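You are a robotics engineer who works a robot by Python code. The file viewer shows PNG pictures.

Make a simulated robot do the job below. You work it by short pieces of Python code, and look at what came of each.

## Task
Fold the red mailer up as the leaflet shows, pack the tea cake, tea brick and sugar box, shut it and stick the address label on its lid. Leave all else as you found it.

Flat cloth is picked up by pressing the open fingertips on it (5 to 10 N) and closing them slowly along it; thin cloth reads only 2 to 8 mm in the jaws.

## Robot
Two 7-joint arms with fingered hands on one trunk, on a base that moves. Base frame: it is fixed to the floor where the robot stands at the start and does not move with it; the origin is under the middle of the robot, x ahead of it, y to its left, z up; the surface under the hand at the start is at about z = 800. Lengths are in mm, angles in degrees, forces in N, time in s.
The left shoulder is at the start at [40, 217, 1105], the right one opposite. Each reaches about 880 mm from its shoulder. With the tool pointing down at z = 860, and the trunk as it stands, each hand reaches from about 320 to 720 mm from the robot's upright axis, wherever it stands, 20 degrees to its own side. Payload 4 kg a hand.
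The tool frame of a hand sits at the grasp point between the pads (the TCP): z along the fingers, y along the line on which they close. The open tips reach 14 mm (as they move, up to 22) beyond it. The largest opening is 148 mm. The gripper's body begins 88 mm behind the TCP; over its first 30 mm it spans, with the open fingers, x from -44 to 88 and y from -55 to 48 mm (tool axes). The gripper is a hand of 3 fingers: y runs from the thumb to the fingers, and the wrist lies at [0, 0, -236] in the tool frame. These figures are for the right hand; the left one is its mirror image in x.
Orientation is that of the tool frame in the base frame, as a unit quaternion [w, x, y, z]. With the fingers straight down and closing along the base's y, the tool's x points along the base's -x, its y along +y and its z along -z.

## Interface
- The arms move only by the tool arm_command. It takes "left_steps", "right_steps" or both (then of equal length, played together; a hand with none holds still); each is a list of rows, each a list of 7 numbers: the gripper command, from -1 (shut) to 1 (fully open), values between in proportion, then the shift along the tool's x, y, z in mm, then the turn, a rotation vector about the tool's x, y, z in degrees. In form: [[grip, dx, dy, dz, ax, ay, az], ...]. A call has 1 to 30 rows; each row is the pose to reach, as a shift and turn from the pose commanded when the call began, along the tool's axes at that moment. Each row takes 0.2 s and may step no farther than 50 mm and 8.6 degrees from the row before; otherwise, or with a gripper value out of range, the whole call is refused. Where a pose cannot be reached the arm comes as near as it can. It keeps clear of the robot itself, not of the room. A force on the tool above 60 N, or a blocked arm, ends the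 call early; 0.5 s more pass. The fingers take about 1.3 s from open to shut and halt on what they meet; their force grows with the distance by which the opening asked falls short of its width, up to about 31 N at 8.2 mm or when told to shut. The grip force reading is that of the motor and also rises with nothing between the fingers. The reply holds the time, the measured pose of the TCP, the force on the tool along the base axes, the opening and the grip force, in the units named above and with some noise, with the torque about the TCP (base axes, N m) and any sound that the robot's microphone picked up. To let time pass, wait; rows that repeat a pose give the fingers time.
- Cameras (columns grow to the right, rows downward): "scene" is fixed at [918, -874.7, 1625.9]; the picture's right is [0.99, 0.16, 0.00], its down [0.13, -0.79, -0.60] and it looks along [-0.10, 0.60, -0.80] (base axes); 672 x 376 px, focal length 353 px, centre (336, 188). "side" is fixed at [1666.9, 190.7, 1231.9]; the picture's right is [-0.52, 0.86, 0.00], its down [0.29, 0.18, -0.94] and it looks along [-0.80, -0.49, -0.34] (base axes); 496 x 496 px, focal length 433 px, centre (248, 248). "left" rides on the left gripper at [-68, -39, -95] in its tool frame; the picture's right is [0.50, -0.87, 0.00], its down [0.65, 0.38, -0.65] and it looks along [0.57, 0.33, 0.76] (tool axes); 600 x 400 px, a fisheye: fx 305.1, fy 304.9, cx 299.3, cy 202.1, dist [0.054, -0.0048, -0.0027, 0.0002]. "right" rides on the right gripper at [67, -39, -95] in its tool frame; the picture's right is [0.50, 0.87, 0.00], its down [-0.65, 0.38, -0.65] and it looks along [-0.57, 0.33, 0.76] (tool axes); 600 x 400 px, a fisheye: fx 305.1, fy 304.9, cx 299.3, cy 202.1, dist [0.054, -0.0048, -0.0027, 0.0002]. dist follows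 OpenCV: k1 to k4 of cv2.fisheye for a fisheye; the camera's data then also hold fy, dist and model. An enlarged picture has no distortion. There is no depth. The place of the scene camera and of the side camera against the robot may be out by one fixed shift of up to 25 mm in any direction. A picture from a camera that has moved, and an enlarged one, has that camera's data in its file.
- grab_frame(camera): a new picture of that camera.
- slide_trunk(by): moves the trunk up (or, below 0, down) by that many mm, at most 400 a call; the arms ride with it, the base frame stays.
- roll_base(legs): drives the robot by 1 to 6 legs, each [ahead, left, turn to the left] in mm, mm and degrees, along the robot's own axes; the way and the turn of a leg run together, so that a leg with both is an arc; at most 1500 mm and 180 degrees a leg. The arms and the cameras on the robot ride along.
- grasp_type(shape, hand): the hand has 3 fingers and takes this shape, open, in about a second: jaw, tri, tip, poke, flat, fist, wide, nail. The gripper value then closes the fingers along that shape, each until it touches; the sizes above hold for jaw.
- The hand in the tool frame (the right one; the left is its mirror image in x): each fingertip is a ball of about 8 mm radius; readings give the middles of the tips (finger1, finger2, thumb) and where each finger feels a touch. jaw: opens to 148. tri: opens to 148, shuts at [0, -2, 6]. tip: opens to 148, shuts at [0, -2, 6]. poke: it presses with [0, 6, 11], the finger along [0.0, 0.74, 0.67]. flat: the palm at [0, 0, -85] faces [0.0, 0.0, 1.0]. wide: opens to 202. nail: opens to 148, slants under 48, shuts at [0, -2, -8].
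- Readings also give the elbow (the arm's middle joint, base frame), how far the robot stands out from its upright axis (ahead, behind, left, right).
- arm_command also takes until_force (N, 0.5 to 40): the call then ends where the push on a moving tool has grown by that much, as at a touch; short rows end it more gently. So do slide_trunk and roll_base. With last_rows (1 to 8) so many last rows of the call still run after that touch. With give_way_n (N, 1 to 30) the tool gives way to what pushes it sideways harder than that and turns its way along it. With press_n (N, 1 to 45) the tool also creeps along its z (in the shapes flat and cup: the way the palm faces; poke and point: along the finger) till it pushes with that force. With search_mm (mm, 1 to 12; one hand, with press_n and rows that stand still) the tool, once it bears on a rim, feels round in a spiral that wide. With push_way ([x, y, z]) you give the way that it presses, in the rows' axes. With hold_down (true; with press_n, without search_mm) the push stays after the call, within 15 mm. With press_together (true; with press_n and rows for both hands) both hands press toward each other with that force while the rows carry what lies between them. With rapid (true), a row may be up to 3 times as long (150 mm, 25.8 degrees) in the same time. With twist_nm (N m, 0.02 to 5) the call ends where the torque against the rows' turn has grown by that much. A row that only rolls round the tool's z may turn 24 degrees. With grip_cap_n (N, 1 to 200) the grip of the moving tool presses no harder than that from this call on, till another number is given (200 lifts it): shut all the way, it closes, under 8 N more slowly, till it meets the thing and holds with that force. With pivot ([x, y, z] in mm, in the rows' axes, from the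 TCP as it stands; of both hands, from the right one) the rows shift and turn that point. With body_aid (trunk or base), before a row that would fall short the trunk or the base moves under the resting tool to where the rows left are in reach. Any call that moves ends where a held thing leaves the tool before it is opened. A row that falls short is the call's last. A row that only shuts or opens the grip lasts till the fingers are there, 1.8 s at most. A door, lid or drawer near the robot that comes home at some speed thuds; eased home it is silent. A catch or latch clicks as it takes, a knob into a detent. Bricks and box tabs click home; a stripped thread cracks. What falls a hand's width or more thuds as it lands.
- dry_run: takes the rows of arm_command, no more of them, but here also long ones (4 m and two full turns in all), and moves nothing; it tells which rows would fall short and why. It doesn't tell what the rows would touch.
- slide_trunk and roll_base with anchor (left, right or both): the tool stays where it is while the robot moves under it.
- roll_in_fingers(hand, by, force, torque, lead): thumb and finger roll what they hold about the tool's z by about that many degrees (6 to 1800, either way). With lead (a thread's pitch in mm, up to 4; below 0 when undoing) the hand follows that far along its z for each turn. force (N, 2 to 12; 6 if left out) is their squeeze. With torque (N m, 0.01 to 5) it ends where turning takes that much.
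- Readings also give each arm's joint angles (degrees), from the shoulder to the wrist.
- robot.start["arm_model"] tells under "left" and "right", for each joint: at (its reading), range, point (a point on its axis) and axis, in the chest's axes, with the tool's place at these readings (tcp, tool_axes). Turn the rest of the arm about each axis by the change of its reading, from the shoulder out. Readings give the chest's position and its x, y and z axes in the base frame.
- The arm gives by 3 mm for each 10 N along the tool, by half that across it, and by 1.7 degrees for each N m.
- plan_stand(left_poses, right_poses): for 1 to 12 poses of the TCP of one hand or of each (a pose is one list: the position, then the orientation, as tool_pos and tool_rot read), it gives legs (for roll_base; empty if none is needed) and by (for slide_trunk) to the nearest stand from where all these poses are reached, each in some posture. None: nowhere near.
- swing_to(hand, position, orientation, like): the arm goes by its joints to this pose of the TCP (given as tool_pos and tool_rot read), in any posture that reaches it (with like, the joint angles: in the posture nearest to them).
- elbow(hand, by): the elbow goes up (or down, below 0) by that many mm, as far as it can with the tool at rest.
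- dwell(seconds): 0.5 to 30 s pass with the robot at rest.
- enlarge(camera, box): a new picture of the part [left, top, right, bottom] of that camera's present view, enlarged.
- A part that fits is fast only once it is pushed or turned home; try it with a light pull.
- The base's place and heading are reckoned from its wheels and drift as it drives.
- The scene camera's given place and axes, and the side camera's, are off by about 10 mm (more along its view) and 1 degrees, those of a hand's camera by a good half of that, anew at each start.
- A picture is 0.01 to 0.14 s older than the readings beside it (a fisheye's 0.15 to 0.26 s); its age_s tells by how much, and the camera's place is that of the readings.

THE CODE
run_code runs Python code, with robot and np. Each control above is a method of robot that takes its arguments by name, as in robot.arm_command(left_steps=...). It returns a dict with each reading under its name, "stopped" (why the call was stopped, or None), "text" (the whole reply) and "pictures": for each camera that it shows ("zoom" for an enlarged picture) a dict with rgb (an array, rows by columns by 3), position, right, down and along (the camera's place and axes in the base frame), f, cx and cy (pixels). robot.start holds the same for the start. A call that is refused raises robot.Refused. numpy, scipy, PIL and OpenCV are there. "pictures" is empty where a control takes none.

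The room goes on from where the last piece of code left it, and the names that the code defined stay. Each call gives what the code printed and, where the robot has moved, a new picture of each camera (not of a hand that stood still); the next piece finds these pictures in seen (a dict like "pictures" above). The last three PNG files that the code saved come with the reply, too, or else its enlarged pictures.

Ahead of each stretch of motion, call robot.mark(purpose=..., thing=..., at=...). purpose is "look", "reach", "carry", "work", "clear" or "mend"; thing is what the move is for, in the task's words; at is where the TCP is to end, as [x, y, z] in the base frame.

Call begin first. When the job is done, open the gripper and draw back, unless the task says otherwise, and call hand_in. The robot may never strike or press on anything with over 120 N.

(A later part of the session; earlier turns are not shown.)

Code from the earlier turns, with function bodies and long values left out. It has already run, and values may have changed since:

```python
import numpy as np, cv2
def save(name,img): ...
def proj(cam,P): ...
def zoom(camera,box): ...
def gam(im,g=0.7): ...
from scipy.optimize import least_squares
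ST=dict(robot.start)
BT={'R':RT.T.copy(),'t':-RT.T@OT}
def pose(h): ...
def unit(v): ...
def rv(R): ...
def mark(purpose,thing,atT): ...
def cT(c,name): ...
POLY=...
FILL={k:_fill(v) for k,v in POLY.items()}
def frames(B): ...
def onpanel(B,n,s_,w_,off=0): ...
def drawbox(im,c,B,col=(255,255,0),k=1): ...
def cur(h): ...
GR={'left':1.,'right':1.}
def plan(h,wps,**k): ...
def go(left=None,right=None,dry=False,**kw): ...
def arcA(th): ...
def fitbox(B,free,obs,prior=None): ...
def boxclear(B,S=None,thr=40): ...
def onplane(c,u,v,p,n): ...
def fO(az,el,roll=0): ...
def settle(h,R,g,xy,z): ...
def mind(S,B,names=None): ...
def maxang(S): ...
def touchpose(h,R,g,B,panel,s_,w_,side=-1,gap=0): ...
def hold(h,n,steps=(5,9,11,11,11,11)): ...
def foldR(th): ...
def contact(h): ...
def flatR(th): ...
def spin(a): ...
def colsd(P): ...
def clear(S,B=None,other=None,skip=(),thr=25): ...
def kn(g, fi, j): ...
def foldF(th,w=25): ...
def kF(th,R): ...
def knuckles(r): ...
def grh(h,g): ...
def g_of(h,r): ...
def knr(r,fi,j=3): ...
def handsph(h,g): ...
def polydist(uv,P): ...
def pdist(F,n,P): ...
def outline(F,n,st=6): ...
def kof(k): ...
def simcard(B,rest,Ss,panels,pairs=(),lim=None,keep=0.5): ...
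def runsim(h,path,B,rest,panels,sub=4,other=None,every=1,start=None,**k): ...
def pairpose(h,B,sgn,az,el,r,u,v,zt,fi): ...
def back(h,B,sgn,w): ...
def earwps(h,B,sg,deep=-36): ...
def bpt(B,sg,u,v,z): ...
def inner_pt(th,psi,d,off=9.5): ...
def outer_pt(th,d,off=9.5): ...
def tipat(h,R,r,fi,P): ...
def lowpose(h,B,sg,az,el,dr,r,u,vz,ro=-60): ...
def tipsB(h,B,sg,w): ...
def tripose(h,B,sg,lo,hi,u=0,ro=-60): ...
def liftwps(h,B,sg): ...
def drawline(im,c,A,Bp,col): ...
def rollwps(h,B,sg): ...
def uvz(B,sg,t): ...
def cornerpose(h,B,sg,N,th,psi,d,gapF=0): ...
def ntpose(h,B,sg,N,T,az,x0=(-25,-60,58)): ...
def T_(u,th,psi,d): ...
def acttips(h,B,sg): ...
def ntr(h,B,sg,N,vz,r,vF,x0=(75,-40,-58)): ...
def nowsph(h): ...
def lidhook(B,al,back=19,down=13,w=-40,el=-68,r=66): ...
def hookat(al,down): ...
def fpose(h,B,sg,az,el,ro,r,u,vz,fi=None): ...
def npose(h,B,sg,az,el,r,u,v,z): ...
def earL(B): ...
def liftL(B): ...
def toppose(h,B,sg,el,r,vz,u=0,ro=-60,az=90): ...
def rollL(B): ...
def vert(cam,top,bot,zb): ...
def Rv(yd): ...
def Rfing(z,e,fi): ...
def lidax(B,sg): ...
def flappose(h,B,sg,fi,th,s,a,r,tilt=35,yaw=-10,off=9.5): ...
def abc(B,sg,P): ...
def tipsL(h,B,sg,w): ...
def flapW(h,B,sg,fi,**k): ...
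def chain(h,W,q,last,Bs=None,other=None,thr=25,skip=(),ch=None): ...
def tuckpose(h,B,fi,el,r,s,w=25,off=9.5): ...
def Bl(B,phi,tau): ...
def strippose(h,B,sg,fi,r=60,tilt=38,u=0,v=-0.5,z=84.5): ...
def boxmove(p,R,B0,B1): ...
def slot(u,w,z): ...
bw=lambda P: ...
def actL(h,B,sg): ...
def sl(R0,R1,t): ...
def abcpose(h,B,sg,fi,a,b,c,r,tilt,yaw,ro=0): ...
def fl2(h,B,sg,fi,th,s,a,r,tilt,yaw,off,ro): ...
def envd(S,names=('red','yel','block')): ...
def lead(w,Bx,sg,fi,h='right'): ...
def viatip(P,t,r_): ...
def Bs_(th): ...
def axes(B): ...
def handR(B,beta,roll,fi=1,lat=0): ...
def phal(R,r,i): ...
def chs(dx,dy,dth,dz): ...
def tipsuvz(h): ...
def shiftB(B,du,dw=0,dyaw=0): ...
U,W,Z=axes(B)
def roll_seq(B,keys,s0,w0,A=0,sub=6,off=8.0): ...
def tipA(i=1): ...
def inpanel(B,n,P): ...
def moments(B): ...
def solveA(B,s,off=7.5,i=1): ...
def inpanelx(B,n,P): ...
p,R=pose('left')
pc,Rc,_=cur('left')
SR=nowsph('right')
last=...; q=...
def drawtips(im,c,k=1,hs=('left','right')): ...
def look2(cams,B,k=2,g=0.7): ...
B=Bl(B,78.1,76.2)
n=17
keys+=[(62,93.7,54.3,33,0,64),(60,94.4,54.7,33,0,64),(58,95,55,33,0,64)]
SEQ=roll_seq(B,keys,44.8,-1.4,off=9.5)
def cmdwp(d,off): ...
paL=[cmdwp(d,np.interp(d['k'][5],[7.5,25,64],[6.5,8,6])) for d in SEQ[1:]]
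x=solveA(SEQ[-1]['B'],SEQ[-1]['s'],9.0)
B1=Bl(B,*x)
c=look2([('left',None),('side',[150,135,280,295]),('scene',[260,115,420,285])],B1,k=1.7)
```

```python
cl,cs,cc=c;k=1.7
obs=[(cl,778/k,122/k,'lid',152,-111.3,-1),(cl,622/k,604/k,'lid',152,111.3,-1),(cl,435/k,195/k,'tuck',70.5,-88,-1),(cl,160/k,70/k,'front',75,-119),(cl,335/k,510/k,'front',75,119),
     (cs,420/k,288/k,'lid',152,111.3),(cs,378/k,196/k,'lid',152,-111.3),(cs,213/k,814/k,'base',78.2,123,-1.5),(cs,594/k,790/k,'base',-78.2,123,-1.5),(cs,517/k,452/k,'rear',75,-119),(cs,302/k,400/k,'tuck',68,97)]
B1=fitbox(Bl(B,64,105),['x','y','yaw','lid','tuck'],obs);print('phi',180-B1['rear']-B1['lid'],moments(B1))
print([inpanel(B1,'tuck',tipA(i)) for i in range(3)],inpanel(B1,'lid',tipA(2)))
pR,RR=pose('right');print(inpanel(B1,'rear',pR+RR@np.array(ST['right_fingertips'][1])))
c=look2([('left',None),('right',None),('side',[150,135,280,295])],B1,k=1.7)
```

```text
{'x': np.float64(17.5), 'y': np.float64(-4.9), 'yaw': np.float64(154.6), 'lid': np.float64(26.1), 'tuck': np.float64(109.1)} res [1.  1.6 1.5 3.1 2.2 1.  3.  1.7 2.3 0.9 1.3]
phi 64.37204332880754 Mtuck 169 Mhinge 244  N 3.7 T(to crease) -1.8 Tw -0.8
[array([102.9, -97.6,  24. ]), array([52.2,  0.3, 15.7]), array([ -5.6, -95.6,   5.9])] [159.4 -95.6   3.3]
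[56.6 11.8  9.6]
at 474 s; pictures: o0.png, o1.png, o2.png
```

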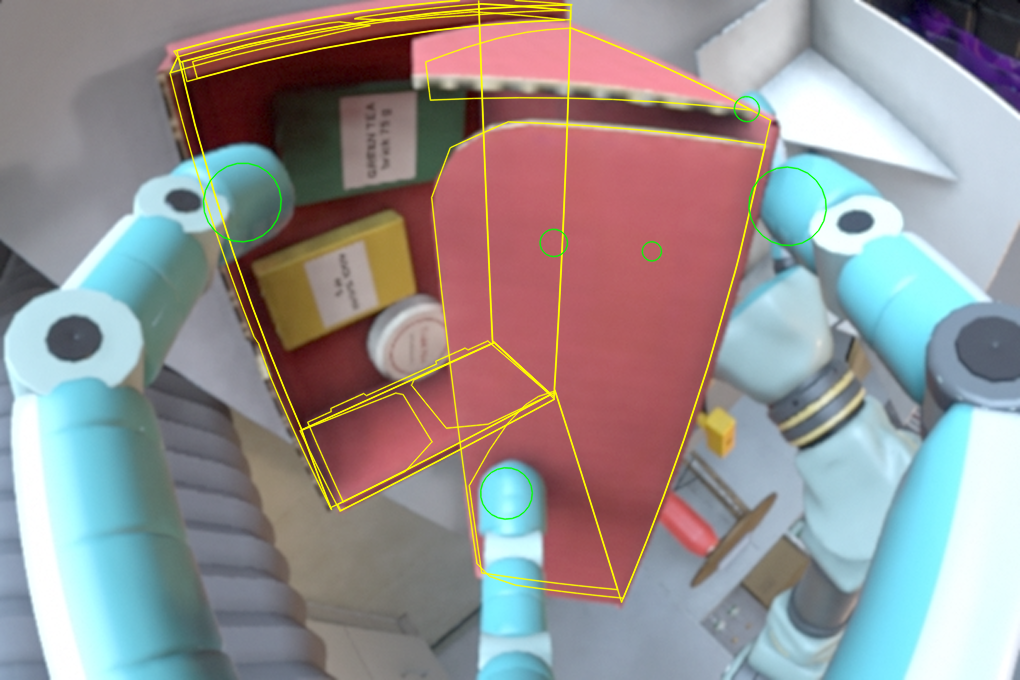

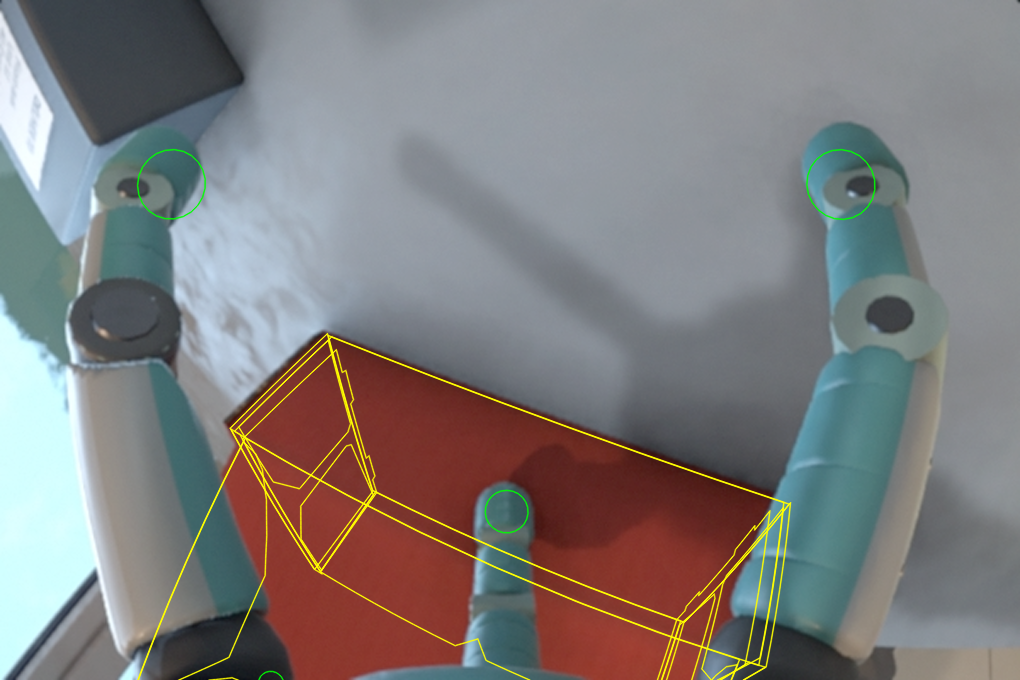

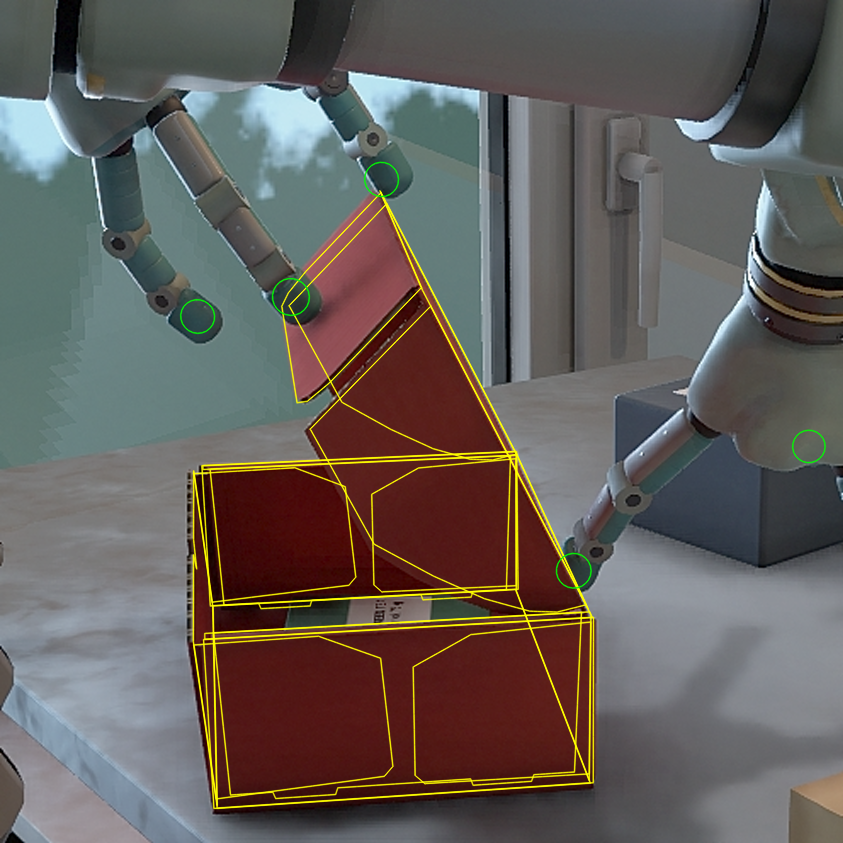

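```python
B=B1;U,W,Z=axes(B)
def vgrip(B,phi,tau,sA,sB,a,b,wA=0.3,r=64,lat=0):
    """A on the tuck (sA from the crease, a off), thumb on the lid's back (sB behind the crease, b off)"""
    bb=Bl(B,phi,tau);PA=onpanel(bb,'tuck',sA,wA,-a);PB=onpanel(bb,'lid',152-sB,0,-b);U,W,Z=axes(bb);d=PB-PA
    def f(x):
        R=handR(bb,x[0],x[1],1,lat);e=R@(knr(r,2)-knr(r,0))-d;return [e@U,e@Z]
    x=least_squares(f,[55,35]).x;R=handR(bb,x[0],x[1],1,lat)
    return dict(wp=tipat('left',R,r,0,PA),B=bb,k=np.array([phi,tau,x[0],x[1]]))
VK=[(64.4,109,52.2,-7.4,15.7,3.3),(61,107,51,-3,15.6,7),(57,105,50,3,15.5,9),(51,103,48.5,11,15.2,9.5),(45,102,47,19,15,10),(39,103,45.5,26,14.6,10.7),(33,104.5,44.5,32,14.2,11.3),(28,105.5,43.5,36,14,11.8),(23,105,43,40,14,12.2)]
SEQ=[vgrip(B,*k) for k in VK]
p,R=pose('left');print((SEQ[0]['wp'][0]-p).round(1),rv(R.T@SEQ[0]['wp'][1]).round(1),(cur('left')[0]-p).round(1),rv(R.T@cur('left')[1]).round(1))
q=np.array(ST['left_joint angles']);last=cur('left');SR=nowsph('right')
for d in SEQ:
    print(d['k'].round(),end='');q,last=chain('left',[d['wp']],q,last,d['B'],SR,14)
```

```text
[-1.2 -0.6  0.3] [-0.9  0.   0.8] [-0.1 -1.2 -0.1] [-0.2 -1.2  0. ]
[ 64. 109.  55.  32.]  [ 12.  68. 994.] [ 110.   34. -118.  127. -135.   55.   80.] elb [-217.  362. 1293.] e0 tuck/tipT:-1 lid/tipT:-1 dustm/tipT:13
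[ 61. 107.  58.  33.]  [  7.  70. 990.] [ 112.   33. -119.  126. -130.   55.   76.] elb [-214.  356. 1301.] e0 lid/tipT:-2 tuck/tipT:-2 dustm/tipT:13
[ 57. 105.  62.  34.]  [  1.  73. 984.] [ 113.   31. -120.  124. -125.   56.   73.] elb [-211.  350. 1307.] e0 lid/tipT:-0 tuck/tipT:0 dustm/tipT:12
[ 51. 103.  65.  34.]  [ -7.  77. 973.] [ 112.   31. -121.  124. -123.   56.   70.] elb [-207.  347. 1307.] e0 lid/tipT:0 tuck/th:3 dustm/tipT:12
[ 45. 102.  67.  35.]  [-13.  80. 960.] [ 112.   30. -123.  124. -122.   56.   69.] elb [-203.  344. 1304.] e0 lid/tipT:1 tuck/tip1:6 dustm/tipT:14
[ 39. 103.  66.  36.]  [-17.  82. 946.] [ 110.   31. -124.  125. -127.   56.   71.] elb [-203.  348. 1293.] e0 lid/tipT:1 tuck/tip1:5
[ 33. 104.  64.  38.]  [-20.  83. 931.] [ 107.   32. -124.  127. -135.   55.   74.] elb [-204.  355. 1277.] e0 lid/tipT:2 tuck/tip1:5
[ 28. 106.  61.  38.]  [-22.  83. 918.] [ 105.   33. -125.  128. -142.   55.   77.] elb [-206.  362. 1260.] e0 lid/tipT:2 tuck/tip1:5
[ 23. 105.  59.  40.]  [-23.  84. 906.] [ 102.   34. -125.  129. -149.   55.   79.] elb [-207.  366. 1246.] e0 lid/tipT:3 tuck/tip1:5 front/tip1:14
at 474 s; pictures: none, as the robot has not moved
```

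```python
VK=[(61,107,51,-4,15.6,6.5),(57,105,50,1,15.5,9),(51,103,48.5,8,15.2,9.5),(45,102,47,15,15,10)]
SEQ=[vgrip(B,*k) for k in VK];print([d['k'].round() for d in SEQ])
paL=plan('left',[d['wp'] for d in SEQ],mm=7,deg=3);print(len(paL))
mark('work','lid of the mailer',paL[-1][0])
r=go(left=paL,until_force=6)
B1=SEQ[-1]['B'];print(moments(B1),[inpanel(B1,'tuck',tipA(i)) for i in range(3)],inpanel(B1,'lid',tipA(2)),ST['left_fingertips'],BT['R']@np.array(ST['right_wrist_force']))
c=look2([('left',None),('side',[150,150,280,295]),('scene',[260,115,420,285])],B1,k=1.7)
```

```text
[array([ 61., 107.,  57.,  33.]), array([ 57., 105.,  60.,  34.]), array([ 51., 103.,  62.,  34.]), array([ 45., 102.,  64.,  34.])]
8
t=476.7 stopped: None [] {'left_touch': [None, [52.6, 26.3, 15.8], [-3.5, -53.5, 8.0]]}
  left p [-12.3  81.7 961.1] z [ 41. -20. -89.] F [-1.8  1.2  2.9] M [-0.1, 0.0, -0.13] w 98.2 gf 0.2 q [ 111.   33. -122.  127. -130.   56.   75.] elb [-213.  357. 1296.]
Mtuck 110 Mhinge 194  N 3.4 T(to crease) -1.3 Tw 0.4 [array([ 81.4, -96.1,  34.8]), array([45.9, -8.5, 14.8]), array([ -4.8, -90.9, -14.3])] [139.  -90.9   7.7] [[-47.5, 28.2, 6.1], [49.1, 29.4, 6.1], [0.1, -59.0, 5.6]] [-0.6  0.3  0.3]
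at 477 s; pictures: scene, left, side, o0.png, o1.png, o2.png
```

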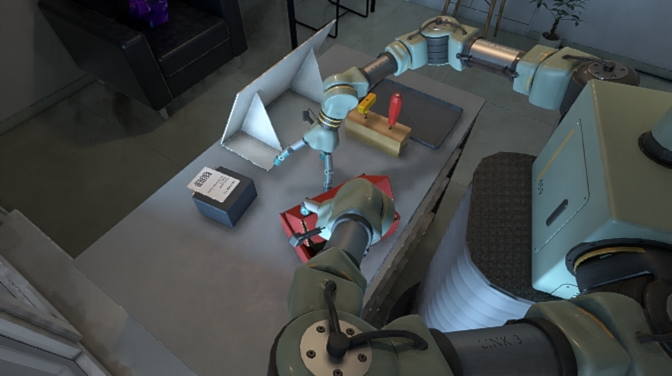

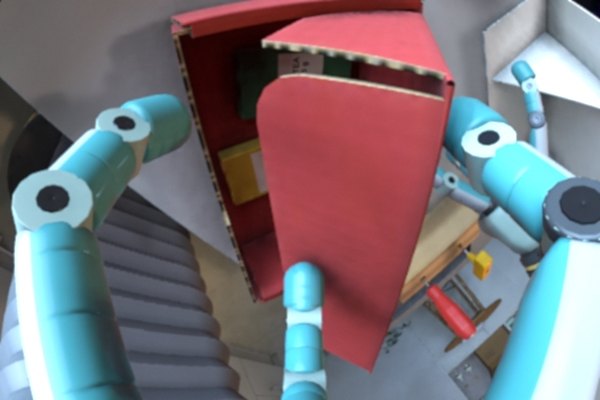

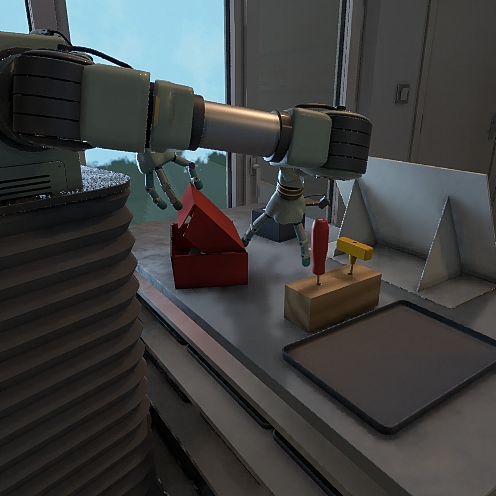

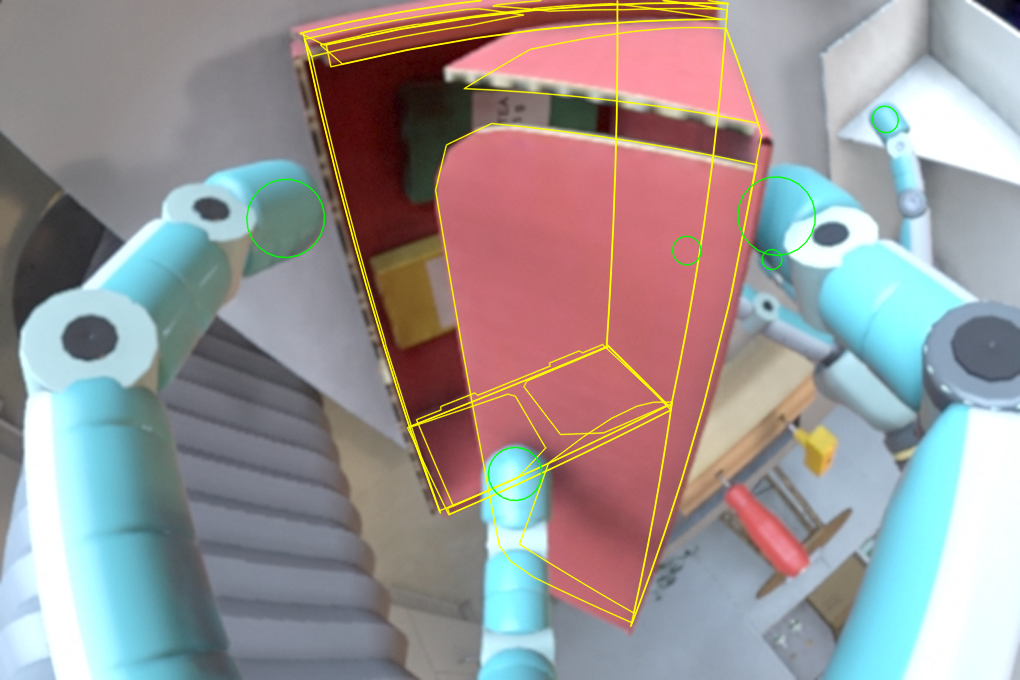

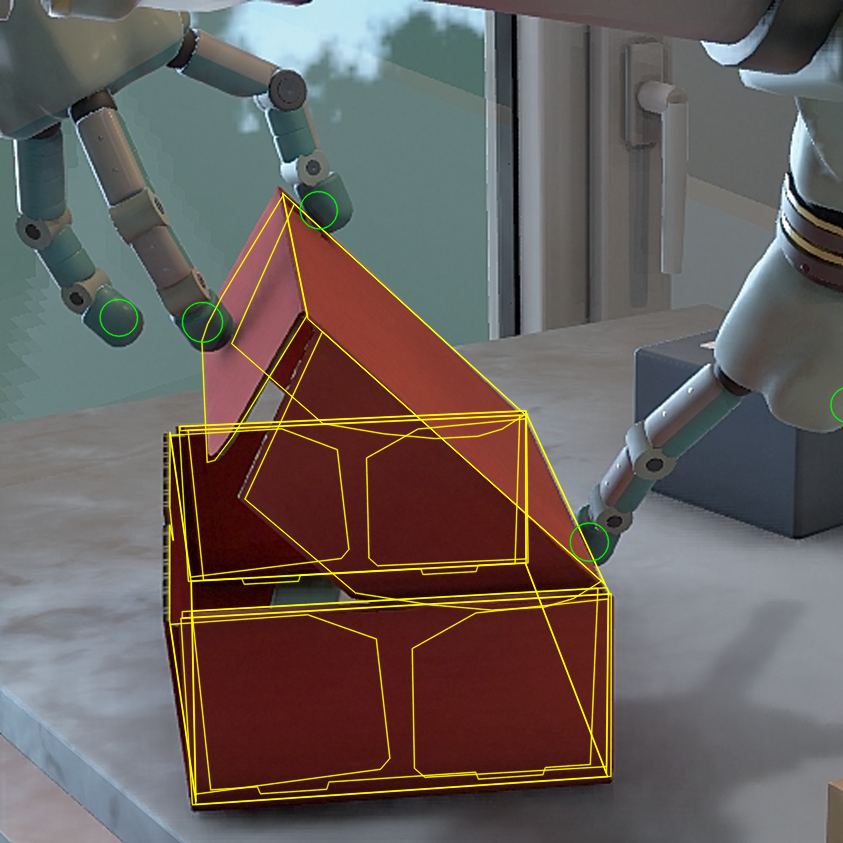

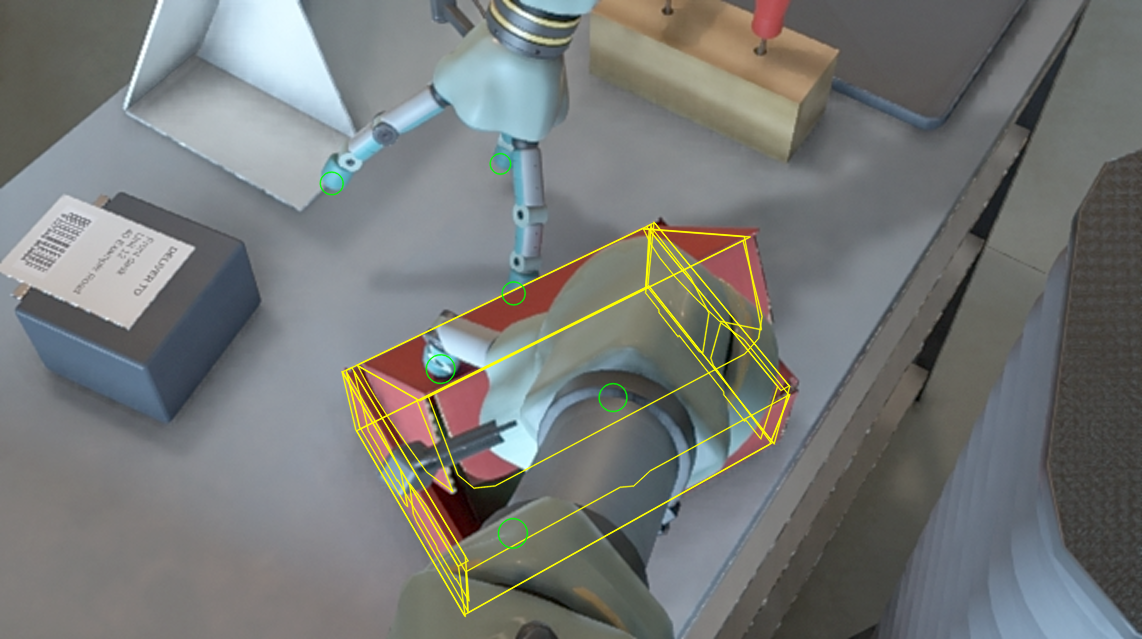

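```python
print([round(float(x[2]),4) for x in paL],GR)
B=B1
c=look2([('left',[230,0,450,110]),('side',[165,215,255,275]),('scene',[270,195,330,265])],None,k=1.5,g=0.6)
```

```text
[0.5135, 0.5135, 0.5135, 0.5135, 0.5135, 0.5135, 0.5135, 0.5135] {'left': np.float64(0.5135135135135136), 'right': np.float64(0.5841584158415842)}
at 477 s; pictures: o0.png, o1.png, o2.png
```

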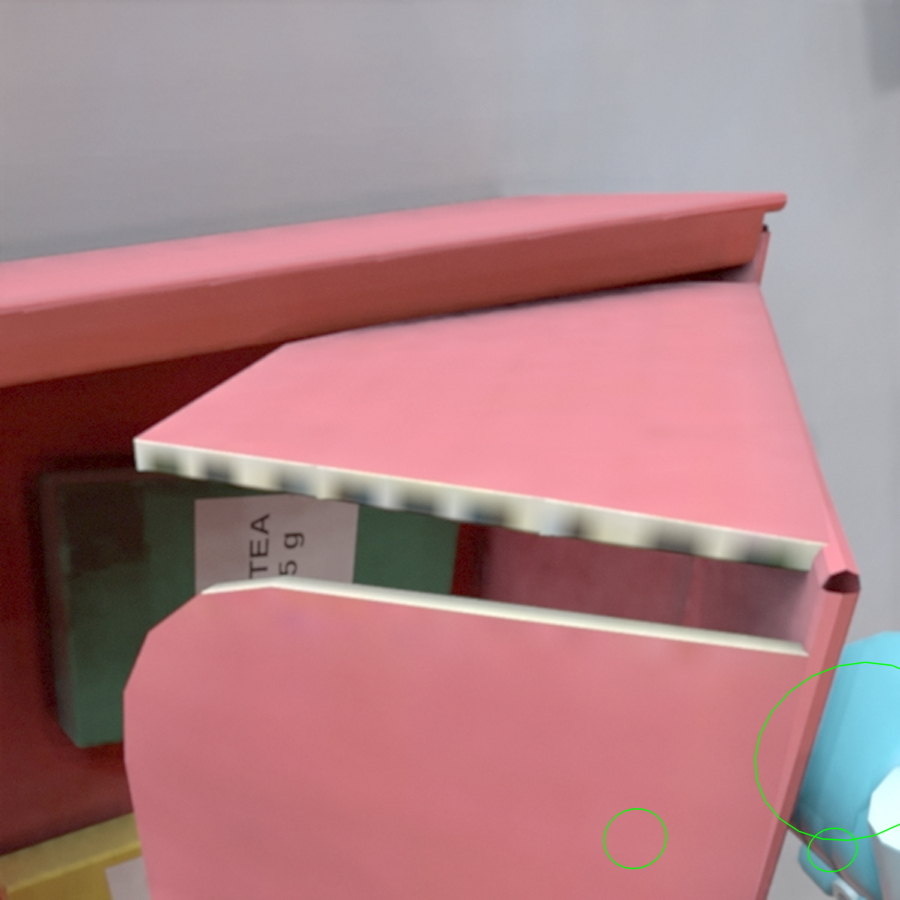

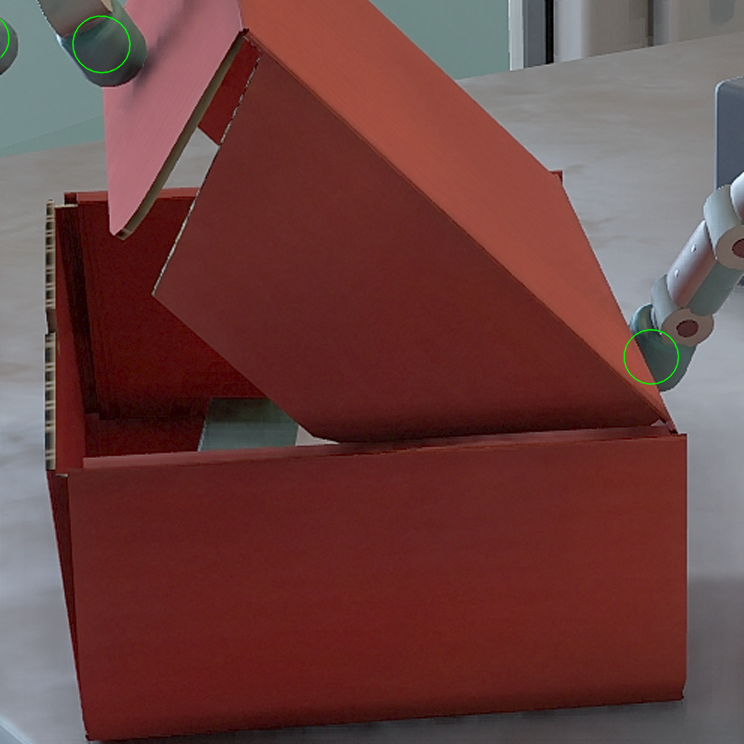

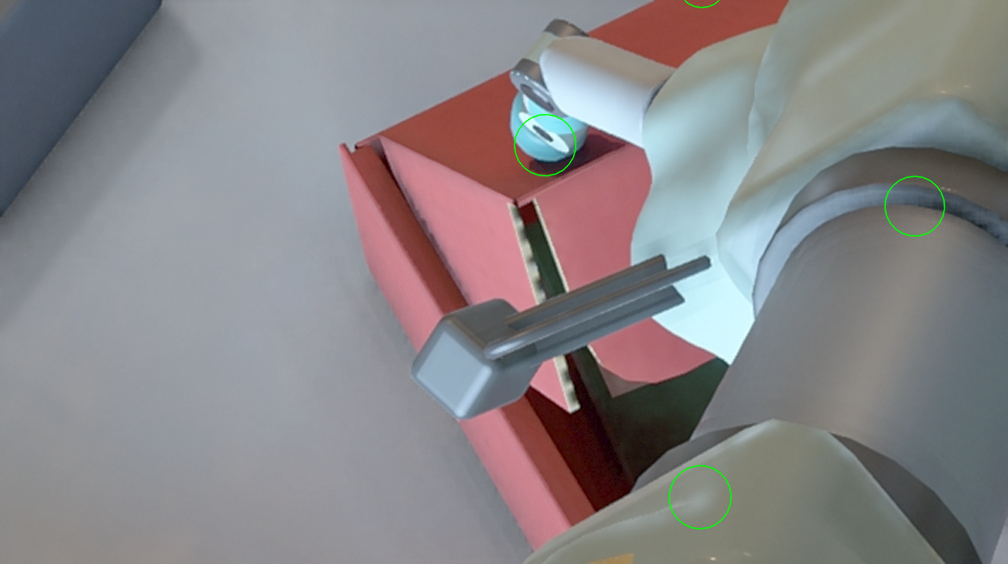

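```python
c=look2([('side',[192,240,250,275]),('right',None),('left',[300,0,430,60])],None,k=2,g=0.55)
print(c[0]['raw']['rgb'].shape)
```

```text
(496, 496, 3)
at 477 s; pictures: o0.png, o1.png, o2.png
```

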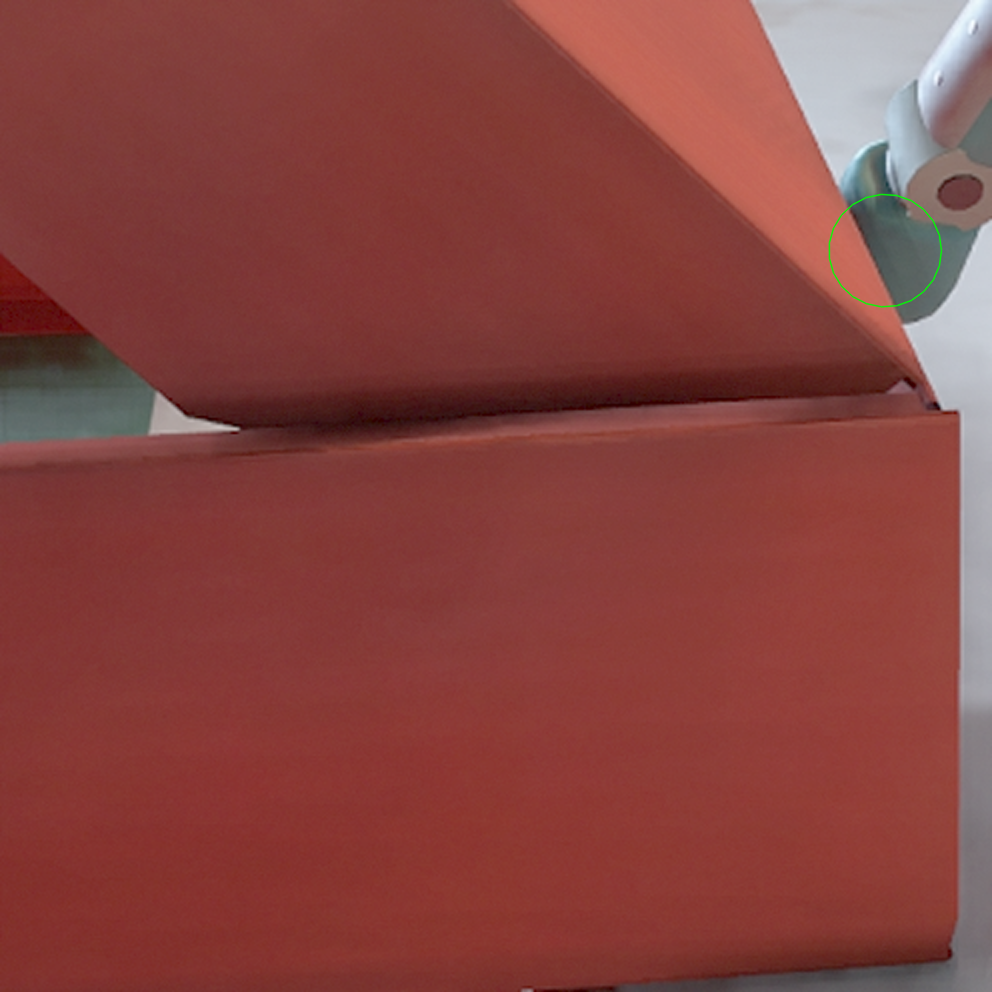

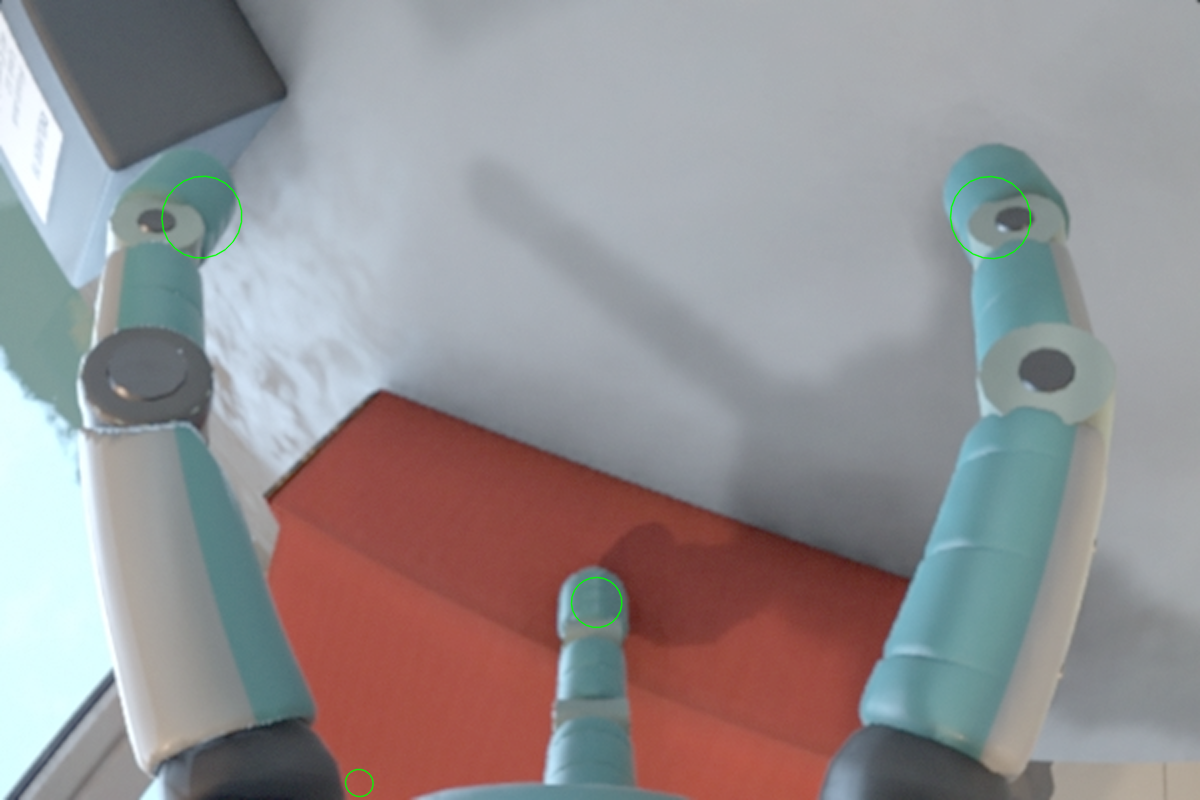

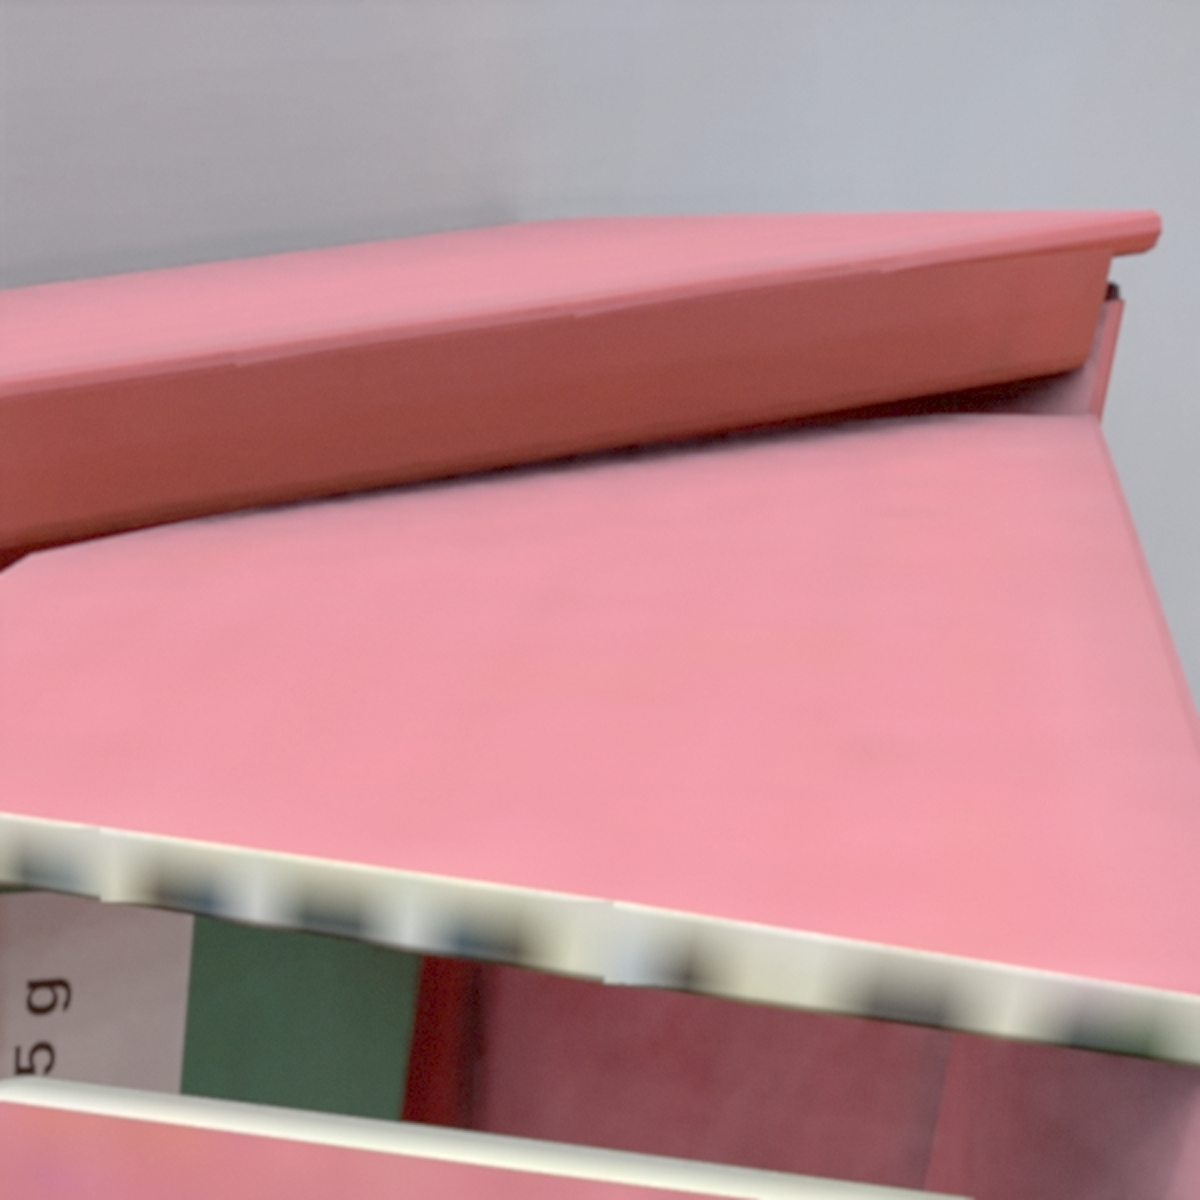

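```python
def vgrip2(B,phi,tau,sA,sB,a,b,wA,lat=0):
    bb=Bl(B,phi,tau);PA=onpanel(bb,'tuck',sA,wA,-a);PB=onpanel(bb,'lid',152-sB,0,-b);U,W,Z=axes(bb);d=PB-PA
    tA,tB=np.array(ST['left_fingertips'][1]),np.array(ST['left_fingertips'][2])
    def f(x):
        R=handR(bb,x[0],x[1],1,lat);e=R@(tB-tA)-d;return [e@U,e@Z]
    x=least_squares(f,[55,35]).x;R=handR(bb,x[0],x[1],1,lat)
    return dict(wp=(PA-R@tA,R,GR['left']),B=bb,k=np.array([phi,tau,x[0],x[1]]))
B=Bl(B,45.3,102);print(inpanel(B,'tuck',tipA(1)),inpanel(B,'lid',tipA(2)))
VK=[(45.3,102,45.7,13,15.2,7.2),(40,103,44.5,19,14.8,8.2),(35,104,43.5,24.5,14.4,9),(31,105,42.5,29,14.1,9.6)]
SEQ=[vgrip2(B,*k,wA=-8.5) for k in VK];print([d['k'].round(1) for d in SEQ])
p,R=pose('left');pc,Rc,_=cur('left');print((SEQ[0]['wp'][0]-p).round(1),rv(R.T@SEQ[0]['wp'][1]).round(1),(pc-p).round(1))
OFF=pc-p
paL=plan('left',[(d['wp'][0]+OFF,)+d['wp'][1:] for d in SEQ[1:]],mm=7,deg=3);print(len(paL))
mark('work','lid of the mailer',paL[-1][0])
r=go(left=paL,until_force=5)
B1=SEQ[-1]['B'];print(moments(B1),[inpanel(B1,'tuck',tipA(i)) for i in range(3)],inpanel(B1,'lid',tipA(2)),ST['left_fingertips'],BT['R']@np.array(ST['right_wrist_force']))
c=look2([('left',None),('side',[155,175,265,295])],B1,k=1.9)
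```

```text
[46.8 -8.5 14.8] [139.  -90.9   6.9]
[array([ 45.3, 102. ,  64.2,  34. ]), array([ 40. , 103. ,  63.6,  35.2]), array([ 35. , 104. ,  62.5,  36.4]), array([ 31. , 105. ,  61.7,  37.4])]
[-0.  -0.   1.2] [-1.  -0.8 -0.3] [-1.9 -1.3 -0.9]
7
t=478.6 stopped: None [] {'left_touch': [None, [54.3, 27.9, 15.9], [-1.6, -52.4, 9.1]], 'right_touch': [None, [-83.0, 48.4, 3.0], None]}
  left p [-21.8  83.7 926.5] z [ 44. -21. -87.] F [-1.8  0.8  2.7] M [-0.08, 0.03, -0.1] w 99.0 gf 0.4 q [ 106.   34. -124.  129. -141.   55.   78.] elb [-209.  365. 1267.]
Mtuck 102 Mhinge 304  N 2.6 T(to crease) -2.1 Tw -0.0 [array([ 69. , -96.3,  40.2]), array([44.4, -5.4, 15.1]), array([ -1.3, -85.6, -29.2])] [124.1 -85.6   8.8] [[-47.5, 28.2, 6.1], [49.9, 30.4, 7.1], [0.1, -59.0, 5.6]] [ 0.3 -0.8 -0.1]
at 479 s; pictures: scene, left, side, o0.png, o1.png
```

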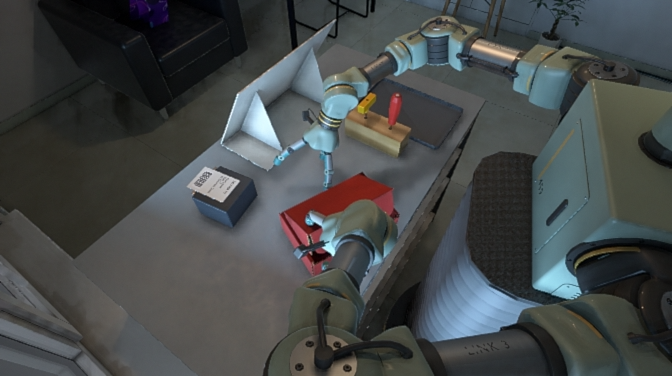

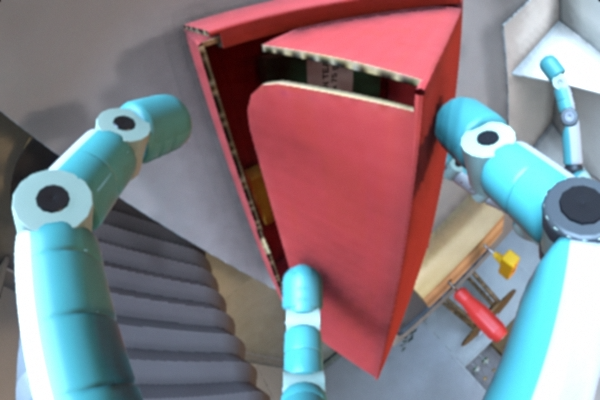

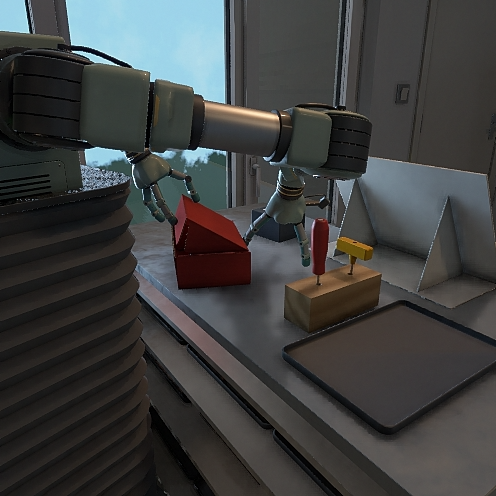

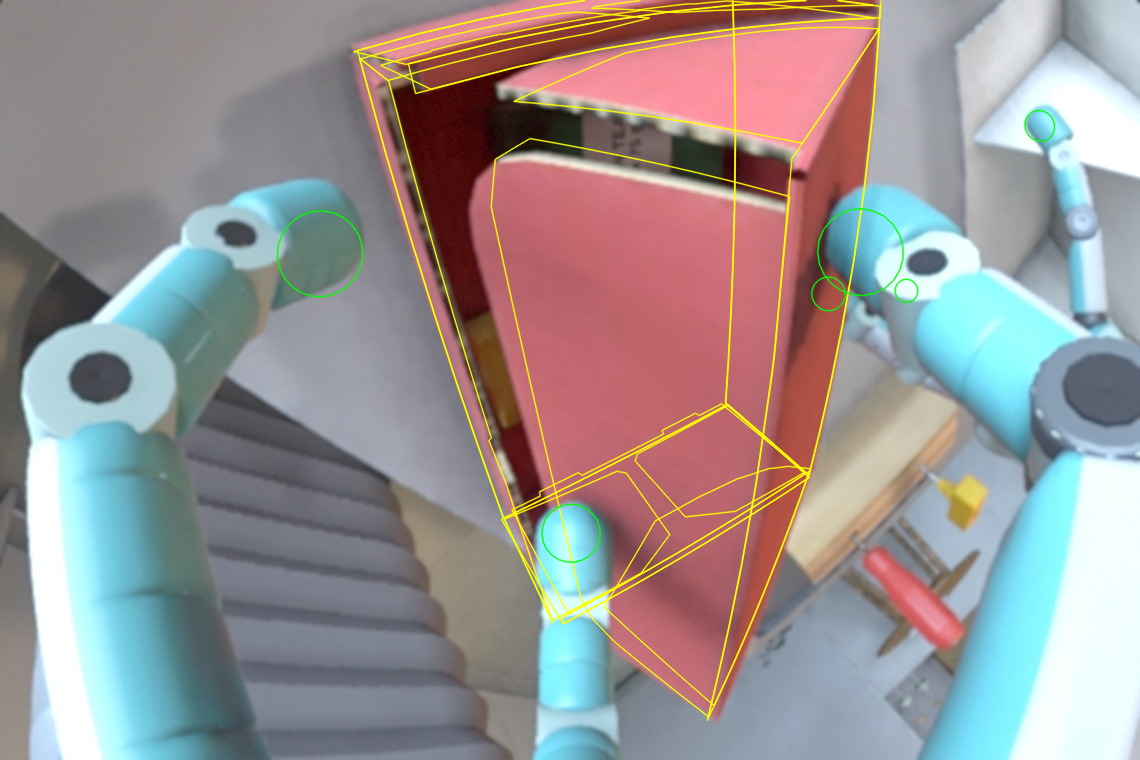

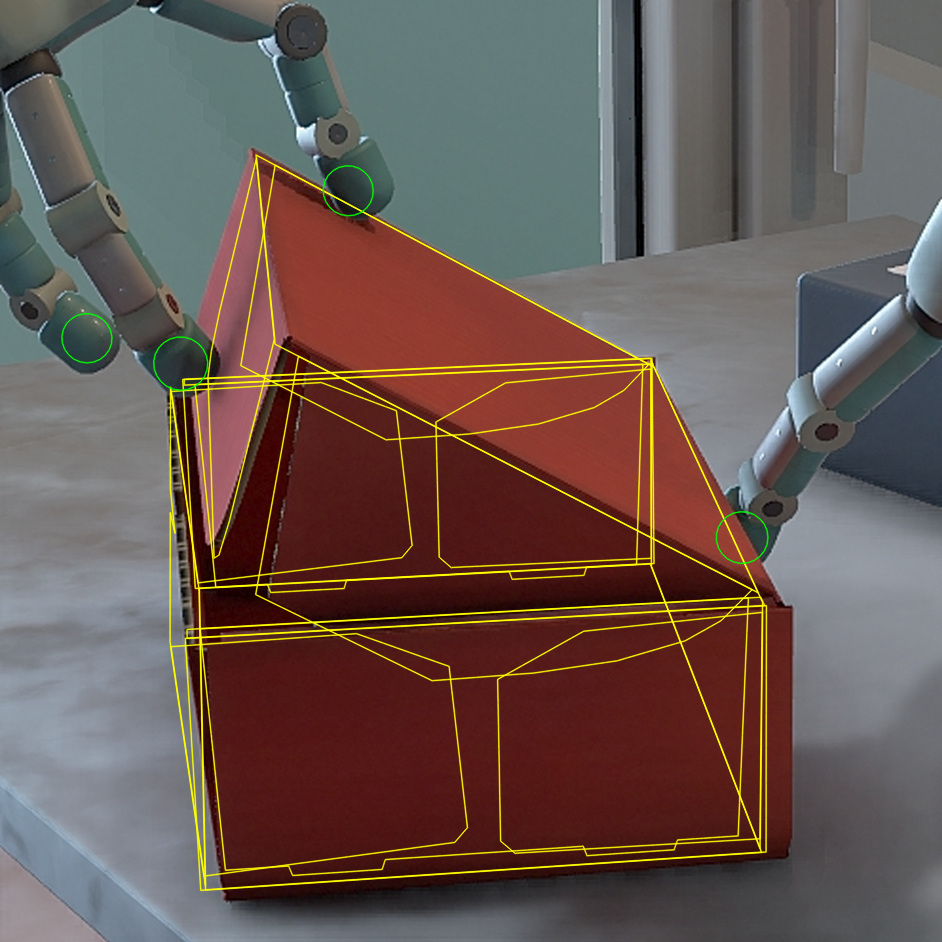

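```python
cl,cs=c;k=1.9
obs=[(cl,800/k,172/k,'lid',152,-111.3,-1),(cl,716/k,720/k,'lid',152,111.3,-1),(cl,470/k,208/k,'tuck',70.5,-88,-1.5),(cl,385/k,85/k,'front',75,-119),(cl,355/k,52/k,'sidem',75,78,-1),
     (cs,287/k,339/k,'lid',152,111.3),(cs,253/k,151/k,'lid',152,-111.3,-1),(cs,226/k,901/k,'base',78.2,123,-1.5),(cs,789/k,857/k,'base',-78.2,123,-1.5),(cs,655/k,359/k,'rear',75,-119),(cs,210/k,545/k,'tuck',69.5,92),(cs,173/k,392/k,'front',75,-119),(cs,188/k,647/k,'front',75,119)]
B1=fitbox(B1,['x','y','yaw','lid','tuck','front'],obs);phi=180-B1['rear']-B1['lid'];print('phi',phi,moments(B1))
print([inpanel(B1,'tuck',tipA(i)) for i in range(3)],inpanel(B1,'lid',tipA(2)))
print('tip vs front wall',inpanel(B1,'front',onpanel(B1,'tuck',70.5,0,-1.5)))
c=look2([('left',[170,20,330,300]),('side',[165,210,205,255])],B1,k=1.7,g=0.6)
```

```text
{'x': np.float64(19.0), 'y': np.float64(-3.7), 'yaw': np.float64(156.2), 'lid': np.float64(59.1), 'tuck': np.float64(102.0), 'front': np.float64(87.1)} res [1.5 2.1 2.6 0.5 9.7 1.  1.  2.3 4.8 4.6 1.9 3.8 3.5]
phi 31.442927541365215 Mtuck 106 Mhinge 304  N 2.7 T(to crease) -1.9 Tw 0.0
[array([ 71.9, -97.4,  34.5]), array([46.6, -5.8, 13.3]), array([ -2.4, -84.4, -30.2])] [122.9 -84.4   8.6]
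tip vs front wall [88.1  0.  -6.9]
at 479 s; pictures: o0.png, o1.png
```

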